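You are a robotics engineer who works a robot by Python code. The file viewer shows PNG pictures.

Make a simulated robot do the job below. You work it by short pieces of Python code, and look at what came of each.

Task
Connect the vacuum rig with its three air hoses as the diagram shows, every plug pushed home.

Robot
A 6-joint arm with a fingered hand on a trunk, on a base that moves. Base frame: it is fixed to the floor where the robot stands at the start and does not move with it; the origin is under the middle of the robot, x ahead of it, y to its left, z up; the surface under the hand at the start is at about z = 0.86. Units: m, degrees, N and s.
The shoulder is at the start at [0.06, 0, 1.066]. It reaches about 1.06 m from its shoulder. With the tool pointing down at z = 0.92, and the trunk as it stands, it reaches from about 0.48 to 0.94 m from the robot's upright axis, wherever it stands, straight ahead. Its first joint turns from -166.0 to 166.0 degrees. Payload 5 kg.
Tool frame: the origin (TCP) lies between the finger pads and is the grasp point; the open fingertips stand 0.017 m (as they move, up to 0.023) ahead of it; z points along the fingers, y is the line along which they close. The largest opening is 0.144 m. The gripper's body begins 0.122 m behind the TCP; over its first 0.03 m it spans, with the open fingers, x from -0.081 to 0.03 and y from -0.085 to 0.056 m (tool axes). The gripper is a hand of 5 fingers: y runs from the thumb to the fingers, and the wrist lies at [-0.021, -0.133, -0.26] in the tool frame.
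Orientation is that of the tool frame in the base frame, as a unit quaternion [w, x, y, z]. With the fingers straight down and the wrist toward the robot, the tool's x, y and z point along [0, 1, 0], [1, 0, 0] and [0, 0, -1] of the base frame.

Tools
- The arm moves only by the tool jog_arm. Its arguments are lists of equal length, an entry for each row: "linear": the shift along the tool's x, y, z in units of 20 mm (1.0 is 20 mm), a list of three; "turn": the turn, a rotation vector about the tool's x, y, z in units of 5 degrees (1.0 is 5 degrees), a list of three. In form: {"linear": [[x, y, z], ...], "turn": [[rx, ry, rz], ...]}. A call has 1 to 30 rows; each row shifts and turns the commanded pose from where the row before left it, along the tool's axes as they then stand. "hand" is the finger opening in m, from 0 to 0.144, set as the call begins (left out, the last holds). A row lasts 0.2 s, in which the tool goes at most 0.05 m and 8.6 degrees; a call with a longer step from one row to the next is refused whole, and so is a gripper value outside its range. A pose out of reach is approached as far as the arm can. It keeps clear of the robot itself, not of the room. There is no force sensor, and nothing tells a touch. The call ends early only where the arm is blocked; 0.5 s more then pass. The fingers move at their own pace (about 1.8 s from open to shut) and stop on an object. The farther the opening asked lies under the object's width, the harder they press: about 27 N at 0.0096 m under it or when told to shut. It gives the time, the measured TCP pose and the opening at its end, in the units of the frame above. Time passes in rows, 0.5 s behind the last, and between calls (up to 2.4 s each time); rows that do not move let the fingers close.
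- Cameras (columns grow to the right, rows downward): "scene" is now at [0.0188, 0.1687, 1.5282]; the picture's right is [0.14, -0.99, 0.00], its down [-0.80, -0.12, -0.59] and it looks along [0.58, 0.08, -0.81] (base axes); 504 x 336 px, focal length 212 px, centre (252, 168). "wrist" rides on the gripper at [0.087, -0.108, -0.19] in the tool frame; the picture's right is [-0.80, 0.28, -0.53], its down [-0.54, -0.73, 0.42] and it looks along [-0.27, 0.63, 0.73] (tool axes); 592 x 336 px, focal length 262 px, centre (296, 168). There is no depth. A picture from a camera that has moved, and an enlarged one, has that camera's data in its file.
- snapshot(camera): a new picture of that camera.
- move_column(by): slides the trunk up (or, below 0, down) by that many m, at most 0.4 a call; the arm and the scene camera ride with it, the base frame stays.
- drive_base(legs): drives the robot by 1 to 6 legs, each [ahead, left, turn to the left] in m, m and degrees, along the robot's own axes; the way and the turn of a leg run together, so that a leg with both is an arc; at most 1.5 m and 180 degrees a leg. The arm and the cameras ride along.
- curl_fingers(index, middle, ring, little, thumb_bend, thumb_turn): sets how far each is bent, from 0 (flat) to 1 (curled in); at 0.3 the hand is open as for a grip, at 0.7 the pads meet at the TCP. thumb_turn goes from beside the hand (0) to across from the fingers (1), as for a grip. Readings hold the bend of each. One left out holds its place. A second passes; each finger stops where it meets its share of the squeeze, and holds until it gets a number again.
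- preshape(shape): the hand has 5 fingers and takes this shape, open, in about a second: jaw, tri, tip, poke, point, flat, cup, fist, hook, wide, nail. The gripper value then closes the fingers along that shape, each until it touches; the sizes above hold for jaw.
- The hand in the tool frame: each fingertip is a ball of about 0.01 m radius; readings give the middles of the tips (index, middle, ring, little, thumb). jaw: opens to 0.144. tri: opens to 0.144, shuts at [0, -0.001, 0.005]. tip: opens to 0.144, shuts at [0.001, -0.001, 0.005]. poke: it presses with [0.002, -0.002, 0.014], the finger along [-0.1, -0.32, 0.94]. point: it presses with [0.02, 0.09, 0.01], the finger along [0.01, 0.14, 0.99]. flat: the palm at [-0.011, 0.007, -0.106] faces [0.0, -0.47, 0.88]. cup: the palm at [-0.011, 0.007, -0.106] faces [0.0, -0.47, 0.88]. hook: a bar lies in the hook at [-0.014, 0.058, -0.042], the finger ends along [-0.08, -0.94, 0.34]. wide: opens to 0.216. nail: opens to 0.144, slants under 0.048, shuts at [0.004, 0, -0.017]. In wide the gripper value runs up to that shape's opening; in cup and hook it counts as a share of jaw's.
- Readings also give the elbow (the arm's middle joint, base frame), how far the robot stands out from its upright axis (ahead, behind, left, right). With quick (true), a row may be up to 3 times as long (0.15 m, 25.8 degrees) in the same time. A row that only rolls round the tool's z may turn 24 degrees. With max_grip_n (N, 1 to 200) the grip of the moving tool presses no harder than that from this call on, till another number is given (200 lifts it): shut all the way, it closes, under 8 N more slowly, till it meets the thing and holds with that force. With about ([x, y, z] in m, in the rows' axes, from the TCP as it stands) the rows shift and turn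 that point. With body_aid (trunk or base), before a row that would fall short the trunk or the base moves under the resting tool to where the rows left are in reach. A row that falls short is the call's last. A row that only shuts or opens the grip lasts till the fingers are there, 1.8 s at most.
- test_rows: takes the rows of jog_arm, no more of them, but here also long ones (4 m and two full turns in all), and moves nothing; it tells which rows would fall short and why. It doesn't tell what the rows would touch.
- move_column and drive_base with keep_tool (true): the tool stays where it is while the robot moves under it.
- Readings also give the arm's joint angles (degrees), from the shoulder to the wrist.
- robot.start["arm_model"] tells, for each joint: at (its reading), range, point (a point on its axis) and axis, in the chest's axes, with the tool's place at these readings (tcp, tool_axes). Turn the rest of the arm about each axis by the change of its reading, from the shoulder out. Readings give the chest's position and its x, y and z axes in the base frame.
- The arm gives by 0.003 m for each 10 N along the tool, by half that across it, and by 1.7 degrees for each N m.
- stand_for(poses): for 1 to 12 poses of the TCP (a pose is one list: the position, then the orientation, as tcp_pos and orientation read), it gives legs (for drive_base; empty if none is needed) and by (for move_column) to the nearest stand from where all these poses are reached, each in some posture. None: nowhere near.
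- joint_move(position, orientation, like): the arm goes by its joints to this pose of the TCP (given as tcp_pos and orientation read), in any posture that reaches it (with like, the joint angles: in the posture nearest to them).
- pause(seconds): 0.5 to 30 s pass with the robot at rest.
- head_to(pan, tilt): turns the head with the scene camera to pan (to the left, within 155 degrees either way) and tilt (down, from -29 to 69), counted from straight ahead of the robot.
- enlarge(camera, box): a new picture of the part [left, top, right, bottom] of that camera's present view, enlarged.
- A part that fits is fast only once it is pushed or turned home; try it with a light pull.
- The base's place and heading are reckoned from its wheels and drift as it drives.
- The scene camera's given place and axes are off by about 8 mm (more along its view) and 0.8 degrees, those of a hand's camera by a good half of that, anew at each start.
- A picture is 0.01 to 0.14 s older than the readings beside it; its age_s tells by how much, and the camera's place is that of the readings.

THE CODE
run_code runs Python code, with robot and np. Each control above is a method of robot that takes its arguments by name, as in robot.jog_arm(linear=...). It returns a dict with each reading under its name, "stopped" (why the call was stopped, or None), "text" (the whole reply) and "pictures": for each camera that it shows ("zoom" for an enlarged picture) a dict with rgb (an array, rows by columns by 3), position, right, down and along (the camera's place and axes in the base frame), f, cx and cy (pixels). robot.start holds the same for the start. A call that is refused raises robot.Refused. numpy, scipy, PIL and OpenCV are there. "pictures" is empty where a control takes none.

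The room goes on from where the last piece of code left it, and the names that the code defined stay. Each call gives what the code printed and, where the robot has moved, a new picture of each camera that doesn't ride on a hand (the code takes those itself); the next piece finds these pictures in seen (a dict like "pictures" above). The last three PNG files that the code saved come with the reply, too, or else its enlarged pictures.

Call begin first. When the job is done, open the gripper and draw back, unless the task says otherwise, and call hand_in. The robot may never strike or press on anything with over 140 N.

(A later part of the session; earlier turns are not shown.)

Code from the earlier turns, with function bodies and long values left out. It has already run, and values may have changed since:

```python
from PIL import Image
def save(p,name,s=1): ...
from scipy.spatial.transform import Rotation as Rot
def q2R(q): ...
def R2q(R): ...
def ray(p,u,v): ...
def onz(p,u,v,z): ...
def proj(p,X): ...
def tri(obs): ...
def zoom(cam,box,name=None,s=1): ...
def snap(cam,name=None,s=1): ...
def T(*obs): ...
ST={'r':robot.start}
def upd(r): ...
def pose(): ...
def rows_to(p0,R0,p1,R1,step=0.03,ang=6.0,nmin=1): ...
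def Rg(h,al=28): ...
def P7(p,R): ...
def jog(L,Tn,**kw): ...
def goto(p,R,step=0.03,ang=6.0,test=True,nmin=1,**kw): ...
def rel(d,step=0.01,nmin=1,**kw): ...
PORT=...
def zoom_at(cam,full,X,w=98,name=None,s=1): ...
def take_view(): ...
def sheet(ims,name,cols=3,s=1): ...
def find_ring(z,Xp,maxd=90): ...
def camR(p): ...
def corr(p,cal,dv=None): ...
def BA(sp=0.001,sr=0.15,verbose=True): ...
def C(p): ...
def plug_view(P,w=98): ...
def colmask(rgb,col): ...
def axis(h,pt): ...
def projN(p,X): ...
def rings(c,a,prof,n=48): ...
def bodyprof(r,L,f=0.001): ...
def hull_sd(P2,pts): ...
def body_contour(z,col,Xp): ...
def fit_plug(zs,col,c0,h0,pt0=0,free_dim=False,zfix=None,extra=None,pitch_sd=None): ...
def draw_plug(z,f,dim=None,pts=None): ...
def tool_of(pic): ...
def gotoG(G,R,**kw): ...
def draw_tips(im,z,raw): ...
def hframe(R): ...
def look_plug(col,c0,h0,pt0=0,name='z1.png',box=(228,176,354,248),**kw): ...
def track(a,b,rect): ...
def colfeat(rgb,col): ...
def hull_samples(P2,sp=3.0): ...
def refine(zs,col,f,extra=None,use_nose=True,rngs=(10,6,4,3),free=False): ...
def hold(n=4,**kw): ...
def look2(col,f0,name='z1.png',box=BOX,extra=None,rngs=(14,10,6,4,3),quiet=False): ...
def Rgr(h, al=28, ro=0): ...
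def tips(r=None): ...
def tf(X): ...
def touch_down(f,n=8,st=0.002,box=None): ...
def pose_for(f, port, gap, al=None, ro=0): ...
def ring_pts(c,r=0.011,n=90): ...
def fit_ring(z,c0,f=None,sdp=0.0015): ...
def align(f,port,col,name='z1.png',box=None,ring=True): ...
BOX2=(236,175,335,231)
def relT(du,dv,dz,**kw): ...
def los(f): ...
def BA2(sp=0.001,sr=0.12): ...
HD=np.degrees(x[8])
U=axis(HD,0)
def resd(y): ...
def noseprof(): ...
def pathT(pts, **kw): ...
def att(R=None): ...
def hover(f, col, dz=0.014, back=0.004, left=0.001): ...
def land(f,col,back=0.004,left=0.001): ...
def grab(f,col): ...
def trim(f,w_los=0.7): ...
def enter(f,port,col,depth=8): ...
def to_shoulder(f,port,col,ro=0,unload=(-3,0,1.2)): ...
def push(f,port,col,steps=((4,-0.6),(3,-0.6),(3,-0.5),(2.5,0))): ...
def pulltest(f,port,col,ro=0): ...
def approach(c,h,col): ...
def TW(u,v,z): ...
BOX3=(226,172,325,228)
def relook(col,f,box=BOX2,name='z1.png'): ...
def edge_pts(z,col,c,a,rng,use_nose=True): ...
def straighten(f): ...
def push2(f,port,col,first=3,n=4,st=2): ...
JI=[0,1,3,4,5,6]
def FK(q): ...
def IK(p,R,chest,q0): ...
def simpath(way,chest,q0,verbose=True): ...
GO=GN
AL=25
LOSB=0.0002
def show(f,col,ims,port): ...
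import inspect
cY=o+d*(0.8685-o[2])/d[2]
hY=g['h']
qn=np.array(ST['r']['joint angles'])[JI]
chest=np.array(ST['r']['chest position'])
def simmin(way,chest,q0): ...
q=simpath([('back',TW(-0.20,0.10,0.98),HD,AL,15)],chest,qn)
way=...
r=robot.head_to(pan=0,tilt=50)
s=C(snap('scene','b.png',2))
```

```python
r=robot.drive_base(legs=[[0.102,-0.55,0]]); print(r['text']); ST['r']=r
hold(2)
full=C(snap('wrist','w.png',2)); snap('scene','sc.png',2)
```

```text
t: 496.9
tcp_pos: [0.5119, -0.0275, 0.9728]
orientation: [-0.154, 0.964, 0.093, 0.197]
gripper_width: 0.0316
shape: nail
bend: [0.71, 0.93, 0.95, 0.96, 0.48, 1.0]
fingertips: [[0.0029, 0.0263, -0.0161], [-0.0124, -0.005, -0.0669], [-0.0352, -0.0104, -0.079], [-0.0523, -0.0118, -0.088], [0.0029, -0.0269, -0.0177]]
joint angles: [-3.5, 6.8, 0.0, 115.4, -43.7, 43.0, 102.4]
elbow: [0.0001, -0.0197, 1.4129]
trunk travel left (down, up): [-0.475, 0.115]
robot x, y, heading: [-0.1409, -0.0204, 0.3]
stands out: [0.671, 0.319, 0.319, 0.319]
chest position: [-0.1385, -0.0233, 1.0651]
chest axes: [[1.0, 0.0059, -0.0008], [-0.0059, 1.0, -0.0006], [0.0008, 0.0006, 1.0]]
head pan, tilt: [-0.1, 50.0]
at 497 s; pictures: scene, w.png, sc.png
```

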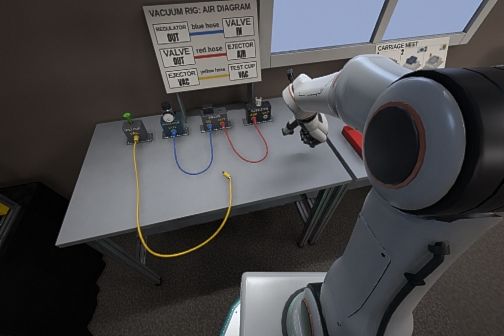

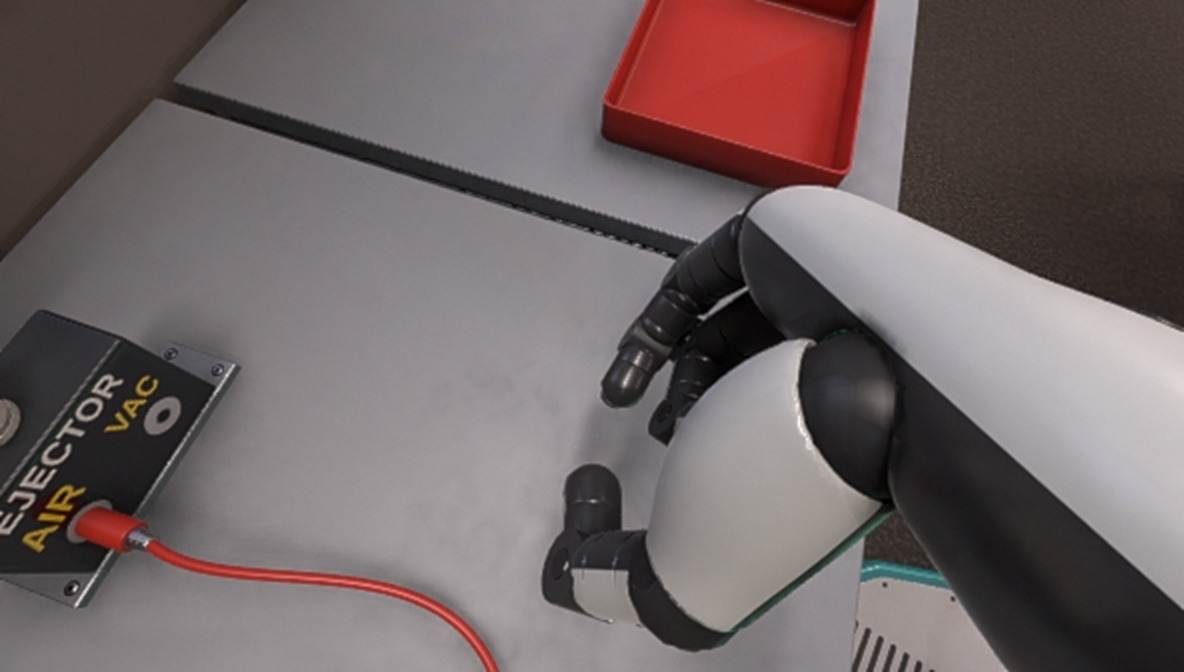

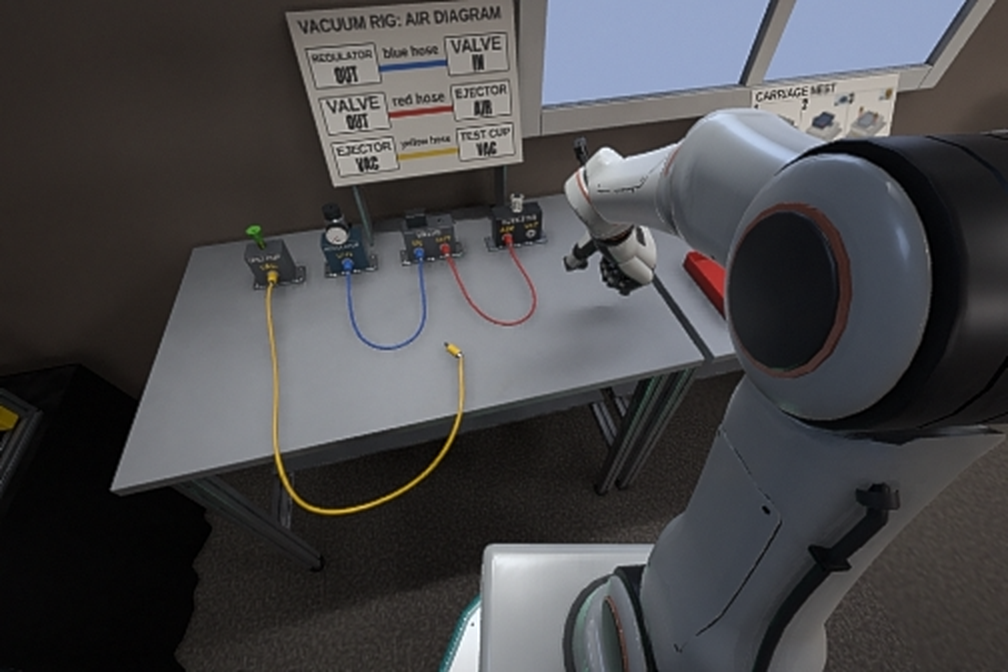

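```python
z=C(zoom_at('wrist',full,PORT['vac'])); b=find_ring(z,PORT['vac'],120); X=onz(z,*((b[0]+b[1])/2),0.896); print(X,PORT['vac'],X-PORT['vac'])
sh=X-PORT['vac']; sh[2]=0
if np.linalg.norm(sh)<0.02:
    for k in PORT: PORT[k]=PORT[k]+sh
qn=np.array(ST['r']['joint angles'])[JI]; chest=np.array(ST['r']['chest position'])
cY2=cY+sh
simpath([('overY1',cY2+[0,0,0.07],hY,AL,0),('Y1',cY2,hY,AL,0),('lift',cY2+[0,0,0.06],hY,AL,0),('mid',TW(-0.20,-0.35,0.94),30,AL,15),('vac',PORT['vac']-U*0.05,HD,AL,20),('in',PORT['vac']-U*0.015,HD,AL,20)],chest,qn)
hold(2,hand=0.032)
gotoG(cY2+[0,0,0.10],Rgr(hY,AL),step=0.025,ang=5)
full=C(snap('wrist','w.png',2)); print(proj(full,cY2))
```

```text
[0.7326 0.0772 0.896 ] [0.7294 0.0748 0.896 ] [0.0032 0.0025 0.    ]
  overY1  [-42.   7. 128. -79.  44. 135.] min q5 40 max q3 129 min q3 117 e 0.000
  Y1      [-42.  16. 130. -92.  41. 153.] min q5 41 max q3 130 min q3 129 e 0.000
  lift    [-42.   8. 129. -81.  43. 138.] min q5 41 max q3 130 min q3 129 e 0.000
  mid     [-16.  14. 114. -45.  36. 106.] min q5 35 max q3 128 min q3 114 e 0.000
  vac     [-10.  41.  78. -39.  48. 102.] min q5 37 max q3 110 min q3 78 e 0.000
  in      [-10.  47.  68. -38.  53.  99.] min q5 50 max q3 75 min q3 68 e 0.000
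[290.5262 260.1564]
at 501 s; pictures: scene, w.png
```

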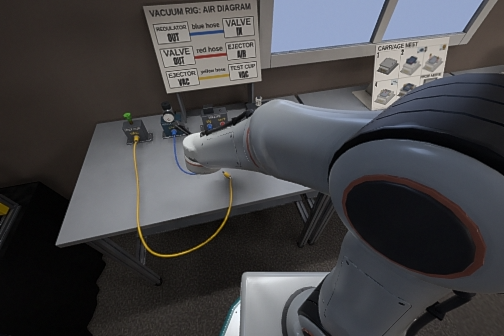

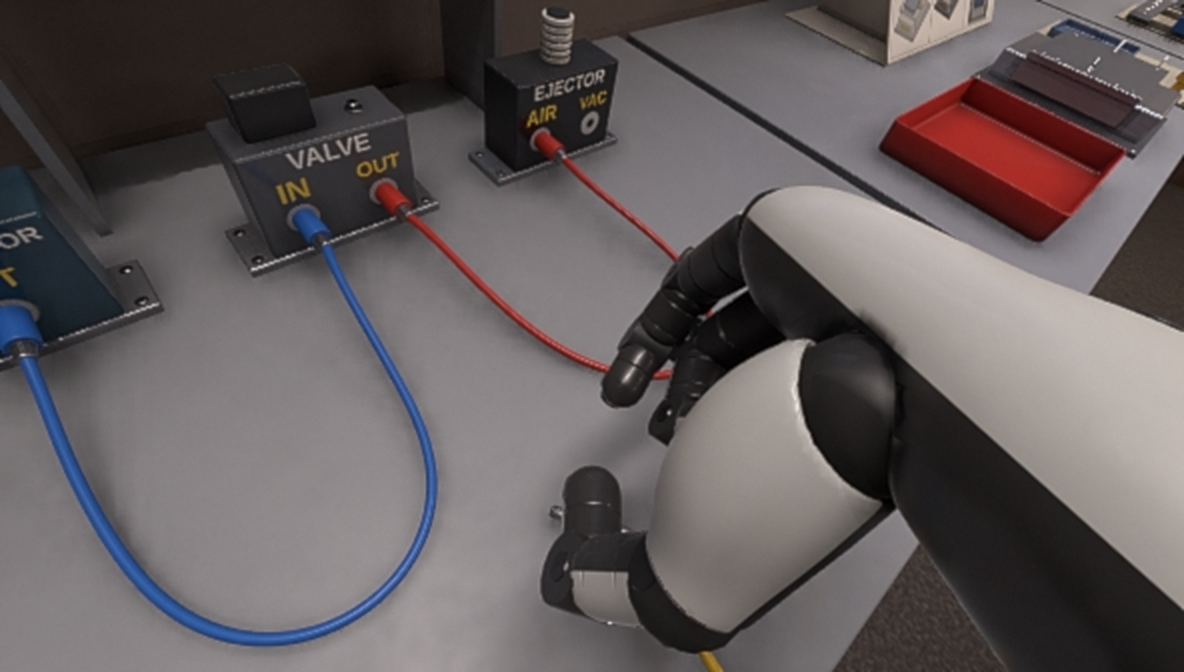

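```python
f=approach(cY2,hY,'Y')
```

```text
idx [0.0029, 0.0263, -0.0161] th [0.0029, -0.0269, -0.0177] w 0.032 G [0.3972 0.2402 0.8998] tipz [0.8988 0.9001]
plug [0.3941 0.2351 0.8687] h 47.8 pt 0.2 err 0.06 off mm [ -6.2   0.5 -30.1] dh 0.6 G [0.3986 0.2393 0.8988] sd [0.1 0.1 0.3 0.5 1. ]
at 503 s; pictures: scene, w.png, z1.png
```

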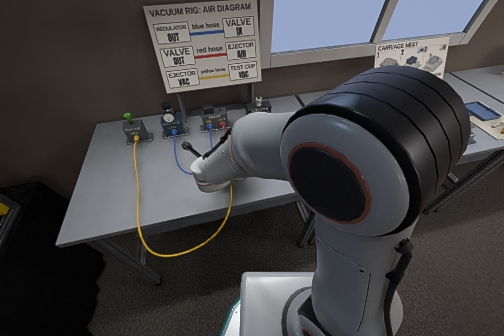

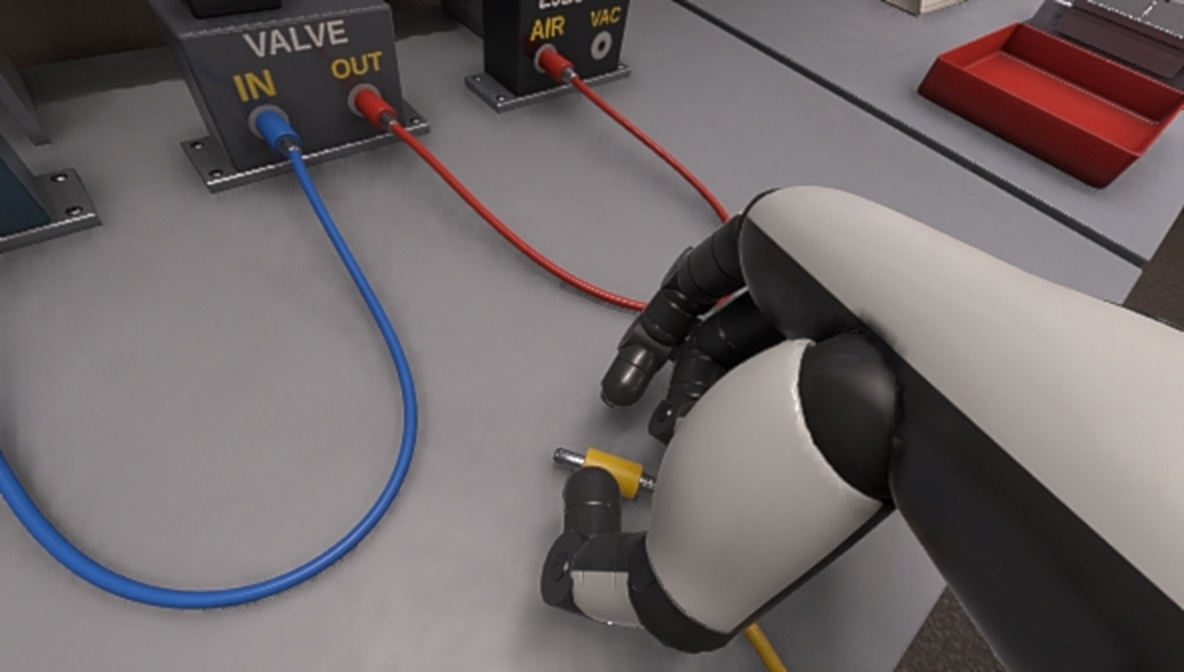

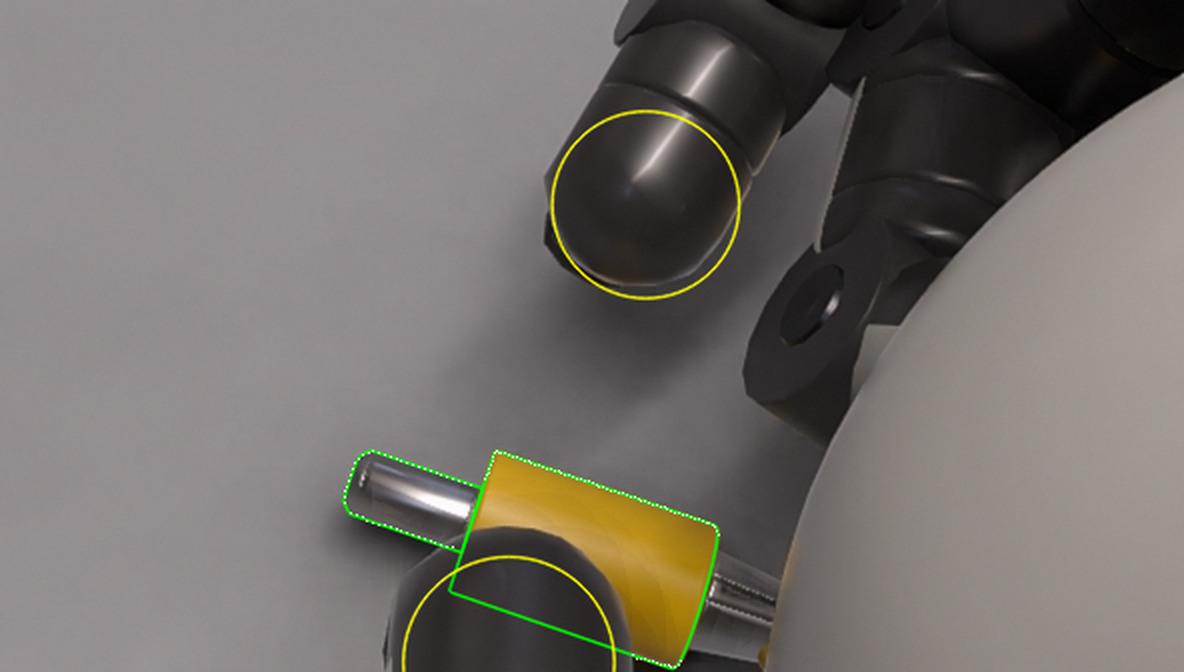

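```python
f=hover(f,'Y'); f=land(f,'Y')
```

```text
idx [0.0029, 0.0263, -0.0161] th [0.0029, -0.0269, -0.0177] w 0.032 G [0.3904 0.2312 0.8817] tipz [0.8807 0.882 ]
plug [0.3953 0.2358 0.8687] h 47.6 pt -0.3 err 0.21 off mm [  4.8   1.2 -12.2] dh -0.2 G [0.393  0.2314 0.8809] sd [0.1 0.1 0.3 0.2 0.4]
off [  4.7776   1.0614 -12.4193]
idx [0.0029, 0.0263, -0.0161] th [0.0029, -0.0269, -0.0177] w 0.0325 G [0.3923 0.2314 0.87  ] tipz [0.869  0.8703]
plug [0.3946 0.2352 0.8693] h 47.3 pt -0.6 err 0.22 off mm [ 4.1  1.9 -1.7] dh -0.4 G [0.3933 0.2308 0.871 ] sd [0.1 0.1 0.2 0.2 0.4]
at 506 s; pictures: scene, z1.png, z2.png
```

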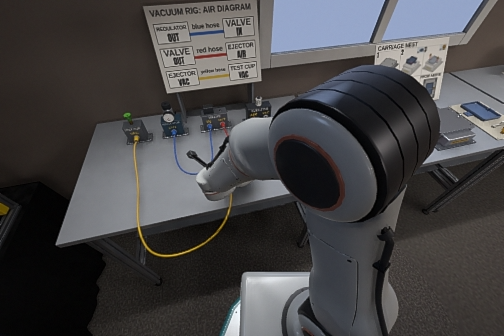

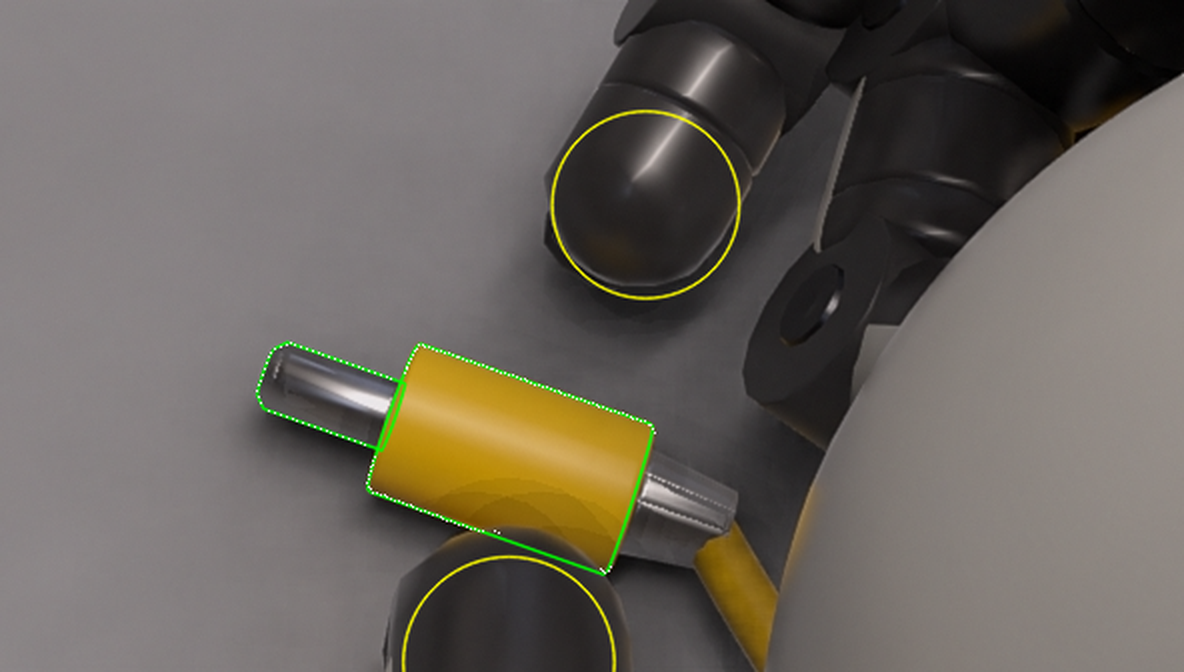

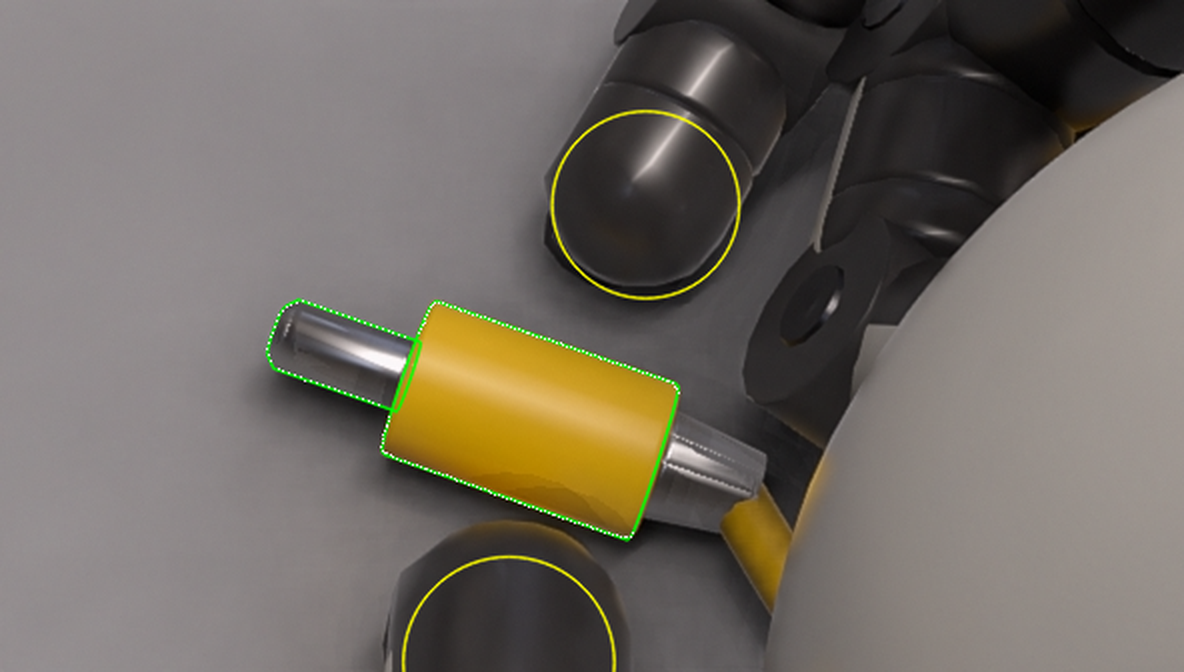

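```python
f=grab(f,'Y')
```

```text
idx [0.0054, 0.0125, -0.0167] th [0.004, -0.0165, -0.0194] w 0.0099 G [0.3921 0.2323 0.8705] tipz [0.871  0.8729]
idx [0.005, 0.0128, -0.0167] th [0.0031, -0.0175, -0.0179] w 0.0092 G [0.3916 0.2323 0.8941] tipz [0.8945 0.8947]
plug [0.3945 0.2362 0.89  ] h 52.2 pt 2.3 err 0.24 off mm [ 3.4  1.4 -2.6] dh 4.5 G [0.3933 0.2327 0.8926] sd [0.1 0.1 0.2 0.1 0.2]
at 511 s; pictures: scene, z1.png
```

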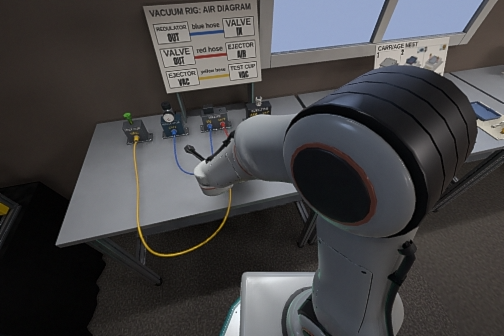

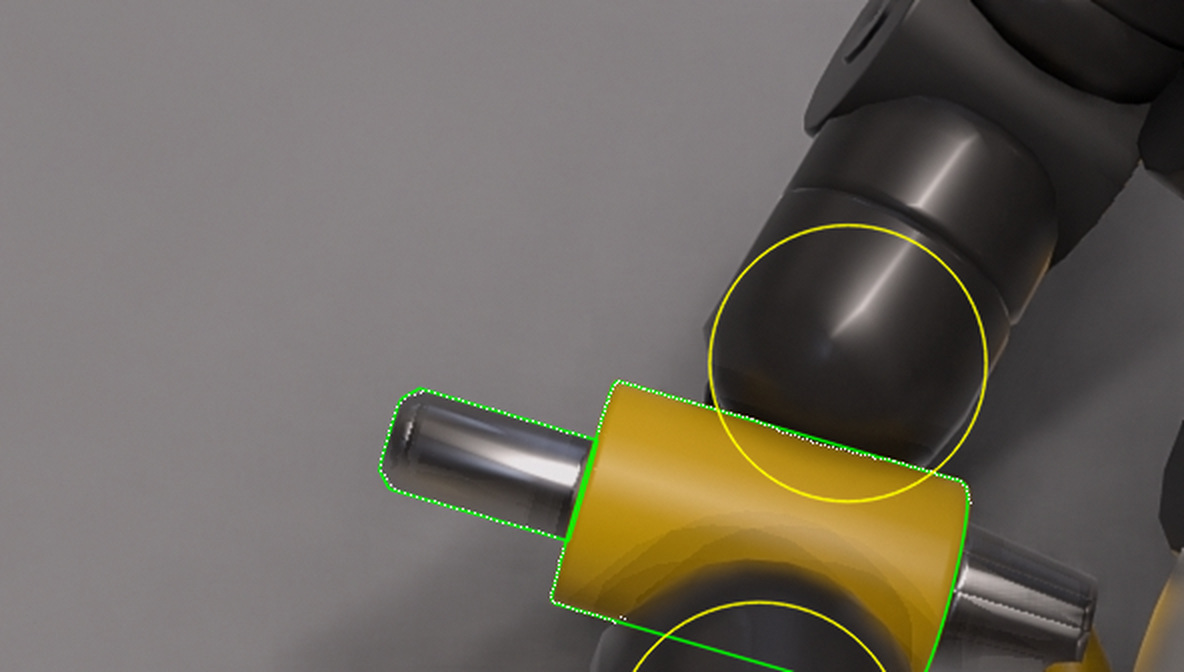

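```python
gotoG(TW(-0.28,-0.22,0.935),Rgr(45,AL,0),step=0.01,ang=3)
gotoG(TW(-0.27,-0.42,0.94),Rgr(20,AL,10),step=0.01,ang=3)
f=look2('Y',f,box=BOX2,rngs=(20,14,10,6,4,3)); tips(); snap('wrist','w.png',2)
```

```text
goto err [ 0.0012 -0.002  -0.0024] 0.3219796719664403
plug [0.4736 0.0245 0.935 ] h 22.4 pt 4.5 err 0.22 off mm [ 4.1  1.3 -4.1] dh 2.0 G [0.4702 0.0218 0.9392] sd [0.1 0.1 0.2 0.1 0.3]
idx [0.005, 0.0128, -0.0167] th [0.0041, -0.0182, -0.0174] w 0.0094 G [0.4696 0.0223 0.9404] tipz [0.9385 0.9442]
at 517 s; pictures: scene, z1.png, w.png
```

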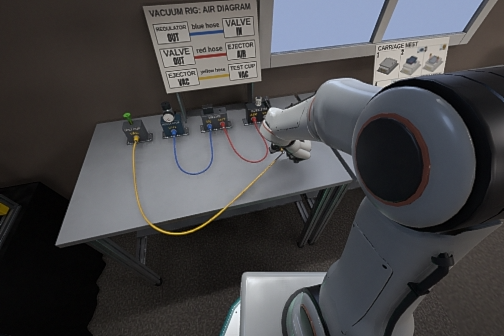

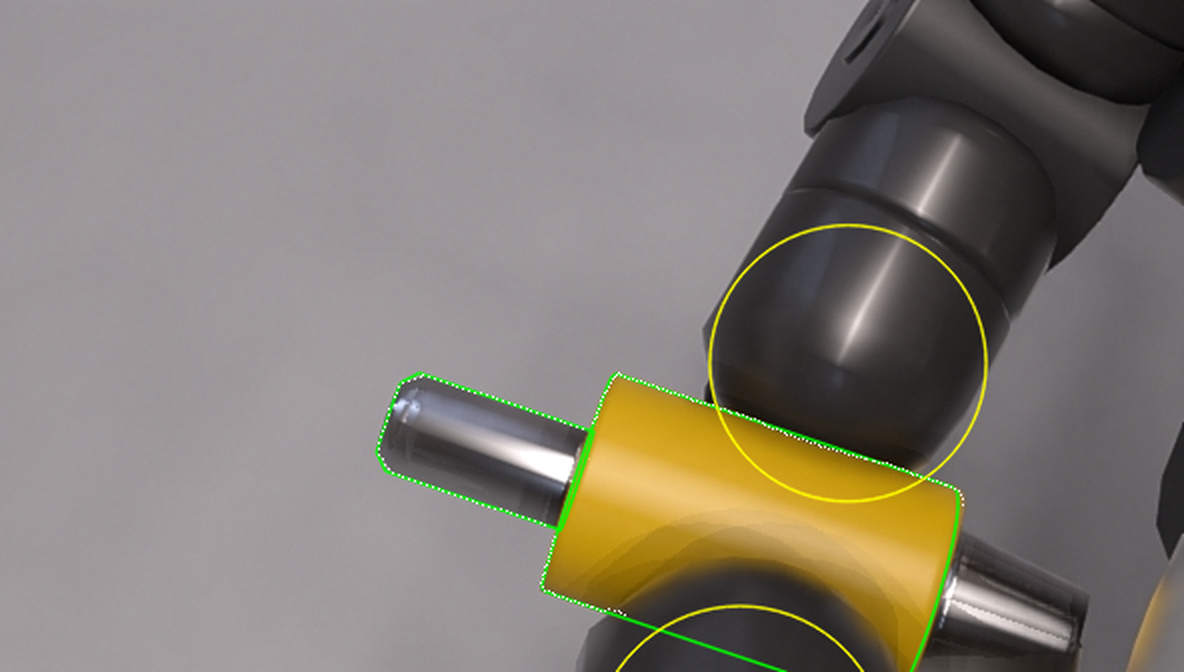

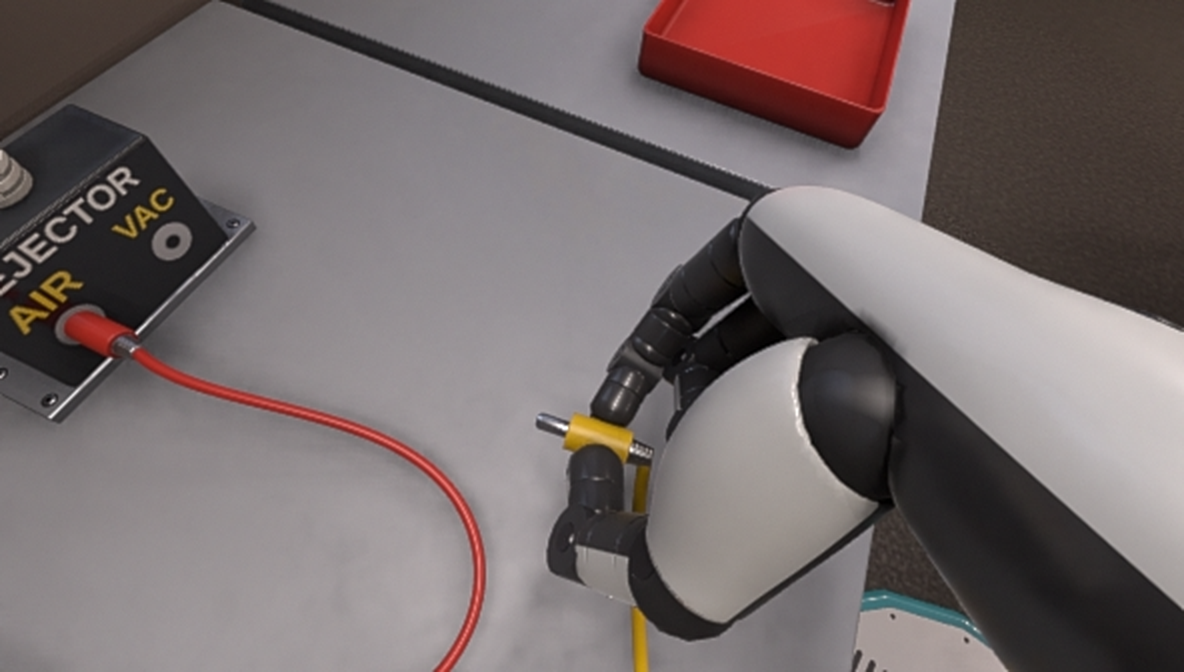

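```python
p,R=pose_for(f,'vac',0.08,ro=20); goto(p+[0,0,0.02],R,step=0.008,ang=3)
f=look2('Y',f,box=BOX2,rngs=(20,14,10,6,4,3)); tips(); snap('wrist','w.png',2)
```

```text
plug [0.6294 0.0517 0.9157] h 15.0 pt -1.1 err 0.36 off mm [ 3.5  2.2 -3.2] dh 4.1 G [0.6264 0.0489 0.9189] sd [0.  0.  0.3 0.1 0.3]
idx [0.005, 0.0128, -0.0167] th [0.0041, -0.0182, -0.0174] w 0.0093 G [0.6254 0.0489 0.9194] tipz [0.9153 0.9261]
at 521 s; pictures: scene, z1.png, w.png
```

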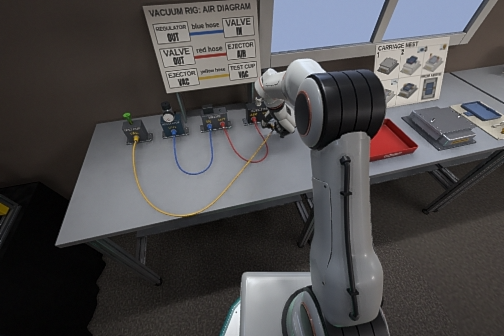

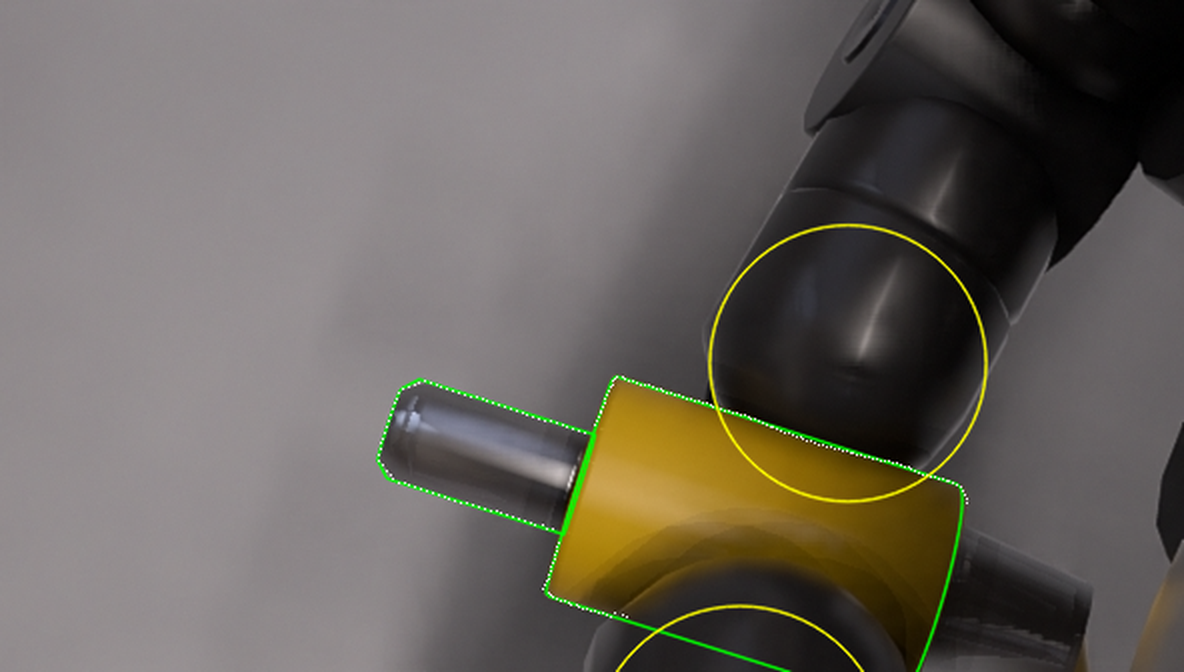

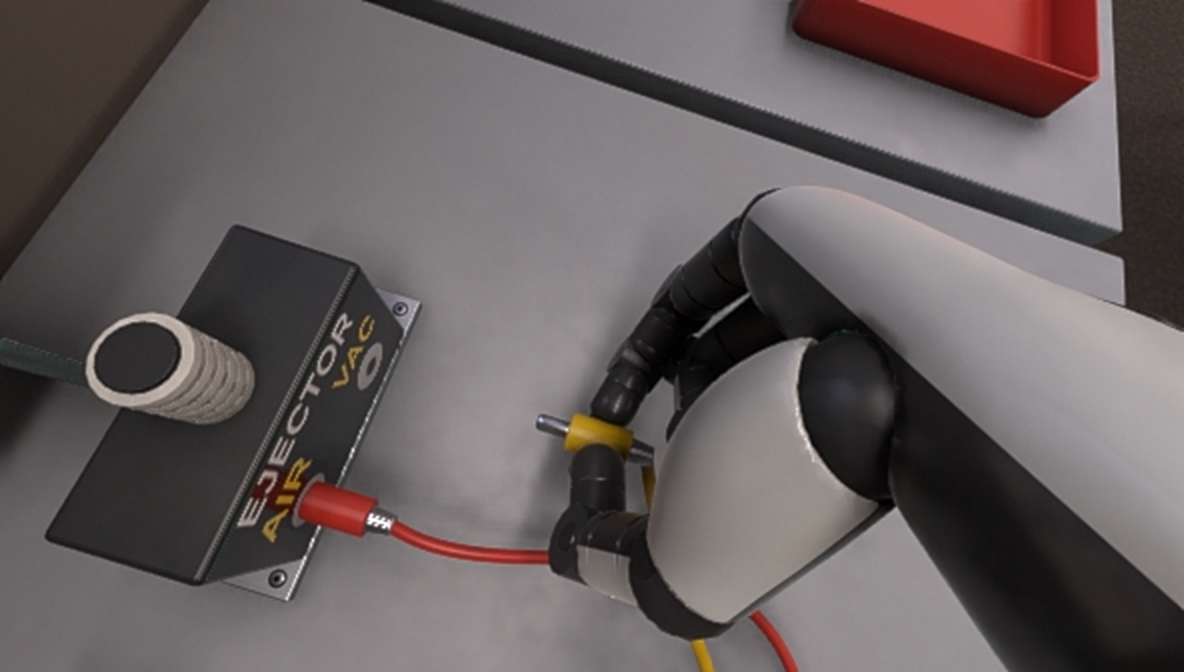

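```python
p,R=pose_for(f,'vac',0.02,ro=20); goto(p,R,step=0.008,ang=3)
f=align(f,'vac','Y',box=BOX3); los(f); snap('wrist','w.png',2); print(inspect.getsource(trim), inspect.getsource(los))
```

```text
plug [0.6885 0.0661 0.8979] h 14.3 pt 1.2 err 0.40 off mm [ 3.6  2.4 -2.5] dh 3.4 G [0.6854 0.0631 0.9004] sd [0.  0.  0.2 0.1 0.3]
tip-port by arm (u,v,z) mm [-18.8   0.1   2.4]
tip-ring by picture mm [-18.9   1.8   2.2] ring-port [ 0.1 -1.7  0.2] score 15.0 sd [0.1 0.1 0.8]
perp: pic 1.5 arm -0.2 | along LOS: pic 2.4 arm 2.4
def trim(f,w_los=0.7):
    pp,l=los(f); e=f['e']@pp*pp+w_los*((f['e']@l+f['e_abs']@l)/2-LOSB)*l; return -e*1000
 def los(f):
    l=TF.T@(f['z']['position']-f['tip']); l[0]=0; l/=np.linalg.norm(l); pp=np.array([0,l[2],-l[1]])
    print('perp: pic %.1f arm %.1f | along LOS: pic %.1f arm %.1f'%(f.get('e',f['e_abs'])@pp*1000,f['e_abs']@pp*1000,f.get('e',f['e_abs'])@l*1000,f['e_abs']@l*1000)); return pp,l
at 523 s; pictures: scene, z1.png, w.png
```

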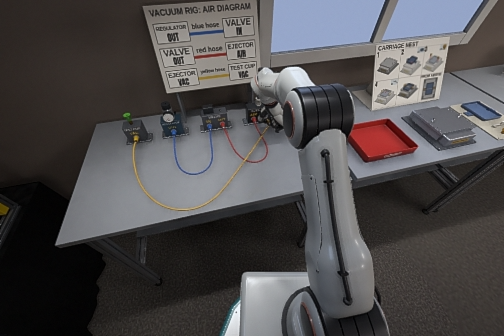

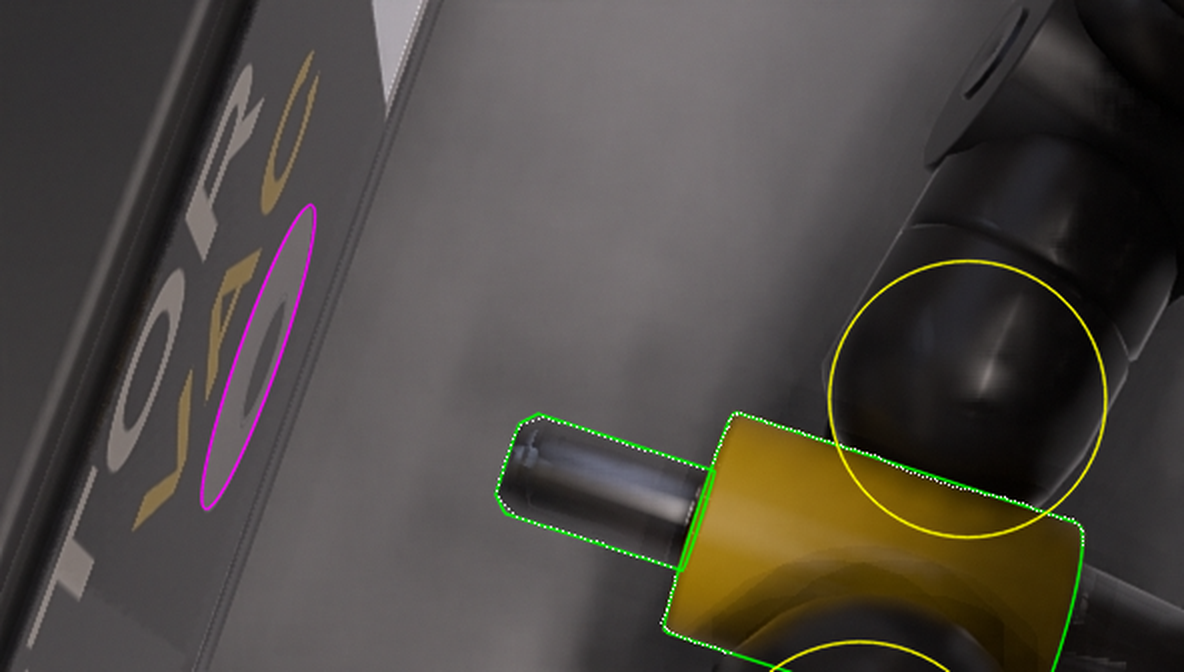

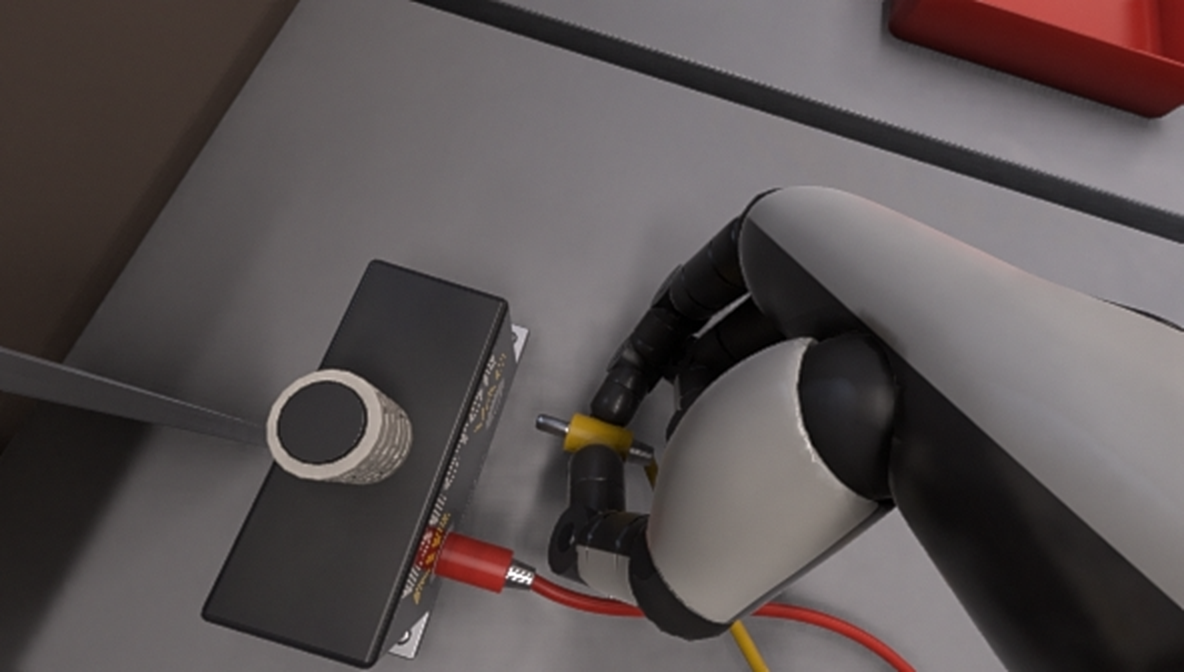

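```python
f=enter(f,'vac','Y')
```

```text
perp: pic 1.5 arm -0.2 | along LOS: pic 2.4 arm 2.4
plug [0.6996 0.0657 0.8953] h 14.2 pt 1.2 err 0.28 off mm [ 3.6  2.4 -2.3] dh 3.3 G [0.6965 0.0627 0.8975] sd [0.  0.  0.2 0.1 0.2]
tip-port by arm (u,v,z) mm [-8.1 -3.1 -0.2]
tip-ring by picture mm [-8.9  0.1 -1.5] ring-port [ 0.8 -3.1  1.3] score 13.4 sd [0.1 0.1 1.1]
perp: pic 0.3 arm -3.0 | along LOS: pic -1.5 arm -0.6
plug [0.7043 0.0685 0.8962] h 14.2 pt 1.3 err 0.26 off mm [ 3.6  2.4 -2.2] dh 3.4 G [0.7012 0.0654 0.8984] sd [0.  0.  0.2 0.1 0.2]
tip-port by arm (u,v,z) mm [-2.9 -1.5  0.8]
tip-ring by picture mm [-6.  -0.5  0.5] ring-port [ 3.  -1.   0.3] score 12.6 sd [0.1 0.2 1.2]
perp: pic -0.6 arm -1.6 | along LOS: pic 0.4 arm 0.6
idx [0.005, 0.0128, -0.0167] th [0.0017, -0.017, -0.0184] w 0.0101 G [0.7068 0.0648 0.8979] tipz [0.8938 0.9043]
plug [0.7088 0.0674 0.8943] h 18.7 pt 1.8 err 0.27 off mm [ 0.7  1.7 -2.8] dh 7.9 G [0.7085 0.0656 0.8971] sd [0.  0.  0.2 0.1 0.4]
tip-port by arm (u,v,z) mm [ 1.1 -1.6 -0.9]
depth approx -1.9
at 527 s; pictures: scene, z1.png, z2.png
```

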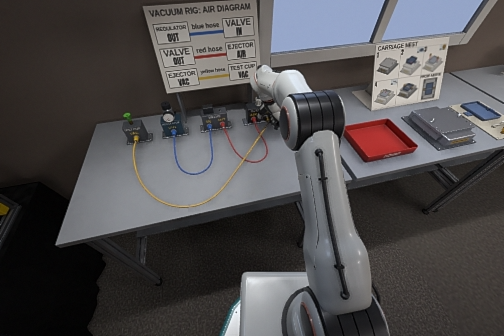

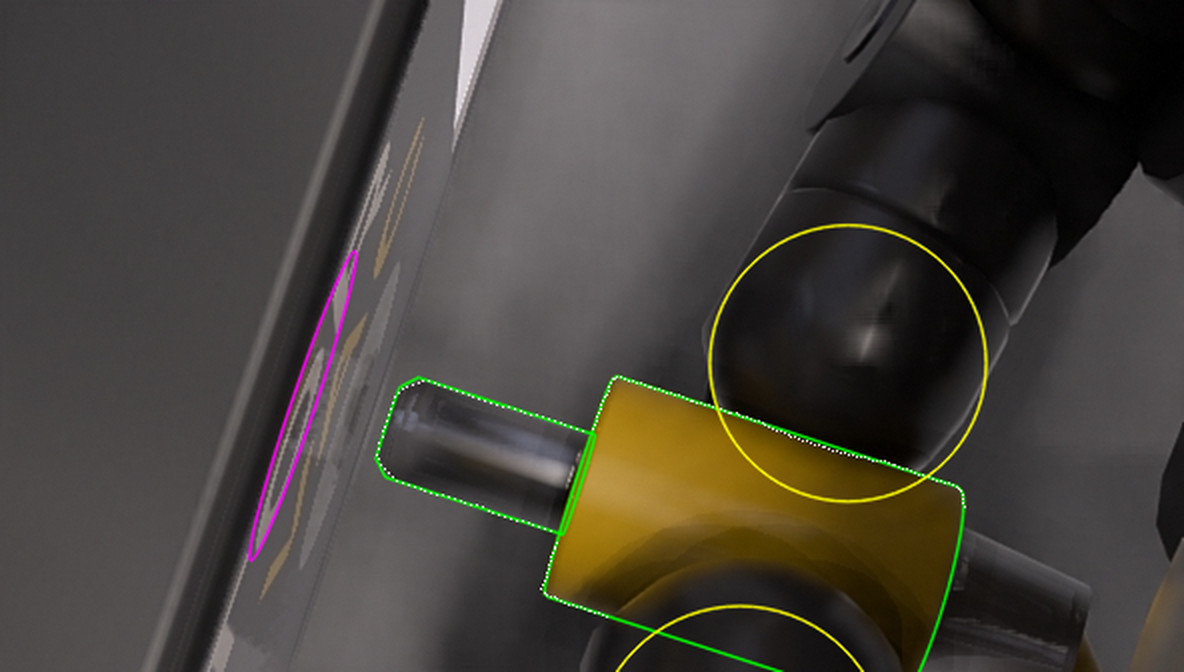

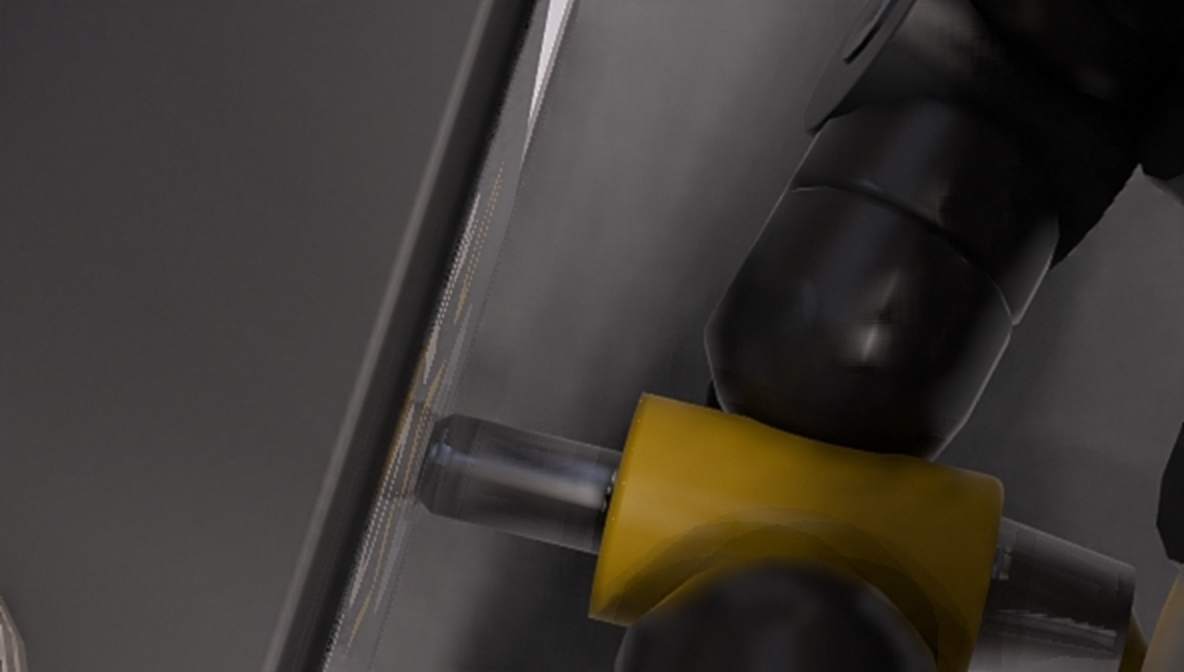

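```python
relT(-16,0,0.5,step=0.003); tips()
f=align(f,'vac','Y',box=BOX3); los(f); print(LOSB)
```

```text
idx [0.0039, 0.0122, -0.0161] th [0.005, -0.0188, -0.0178] w 0.0088 G [0.694  0.0639 0.8987] tipz [0.8939 0.9063]
plug [0.6977 0.0666 0.896 ] h 12.7 pt 5.9 err 0.39 off mm [ 3.1  1.8 -3.6] dh 1.8 G [0.695  0.0643 0.8996] sd [0.  0.  0.3 0.1 0.4]
tip-port by arm (u,v,z) mm [-9.9 -2.4  2.8]
tip-ring by picture mm [-9.9 -1.1  2.7] ring-port [ 0.  -1.3  0.1] score 14.0 sd [0.1 0.2 0.9]
perp: pic -1.5 arm -2.8 | along LOS: pic 2.5 arm 2.4
0.0002
at 528 s; pictures: scene, z1.png
```

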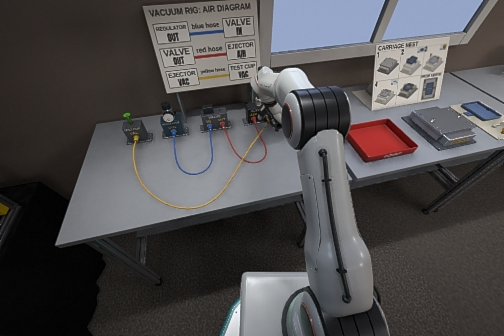

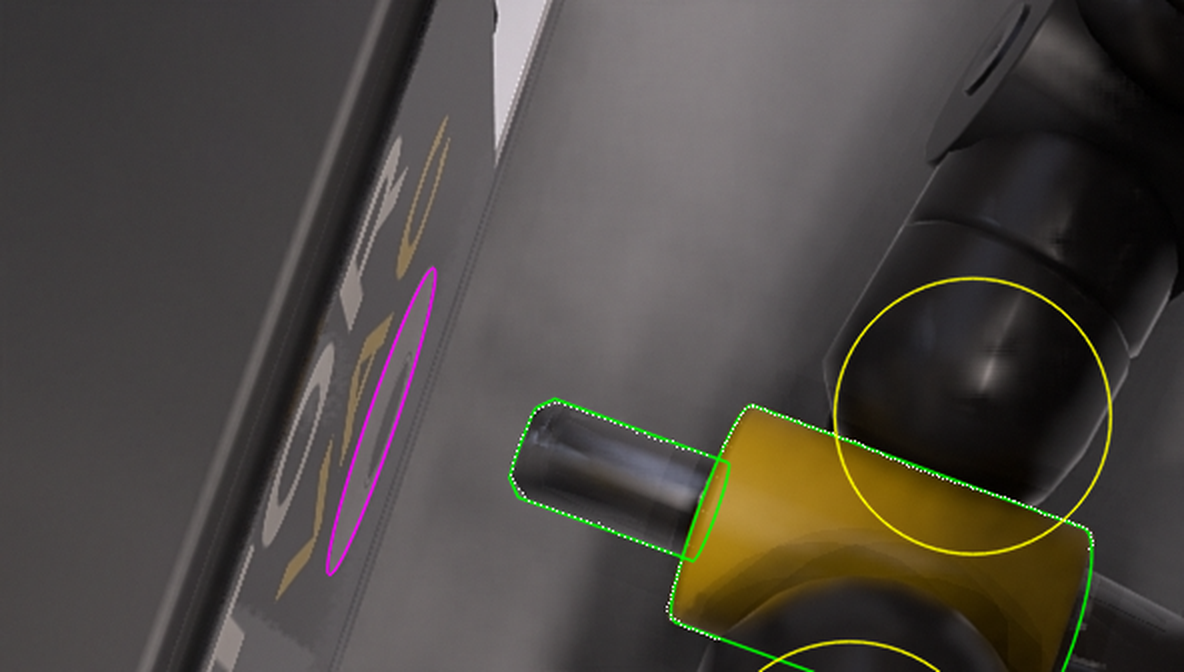

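```python
straighten(f); f=align(f,'vac','Y',box=BOX3); los(f)
full=C(snap('scene')); u,v=proj(full,PORT['vac']); print(u,v)
raw=zoom('scene',[u-21,v-14,u+21,v+14]); Image.fromarray(raw['rgb']).resize((1008,672),Image.LANCZOS).save('z2.png')
```

```text
plug [0.697  0.0657 0.8984] h 14.1 pt -0.7 err 0.24 off mm [ 2.6  2.1 -3.5] dh 4.0 G [0.6948 0.0632 0.9019] sd [0.  0.  0.2 0.1 0.4]
tip-port by arm (u,v,z) mm [-10.6  -2.5   2.1]
tip-ring by picture mm [-13.5  -0.3   1.6] ring-port [ 2.9 -2.1  0.5] score 2.3 sd [0.  1.1 1.5]
perp: pic -0.6 arm -2.7 | along LOS: pic 1.6 arm 1.7
265.71225904797063 118.12956148379514
at 529 s; pictures: scene, z1.png, z2.png
```

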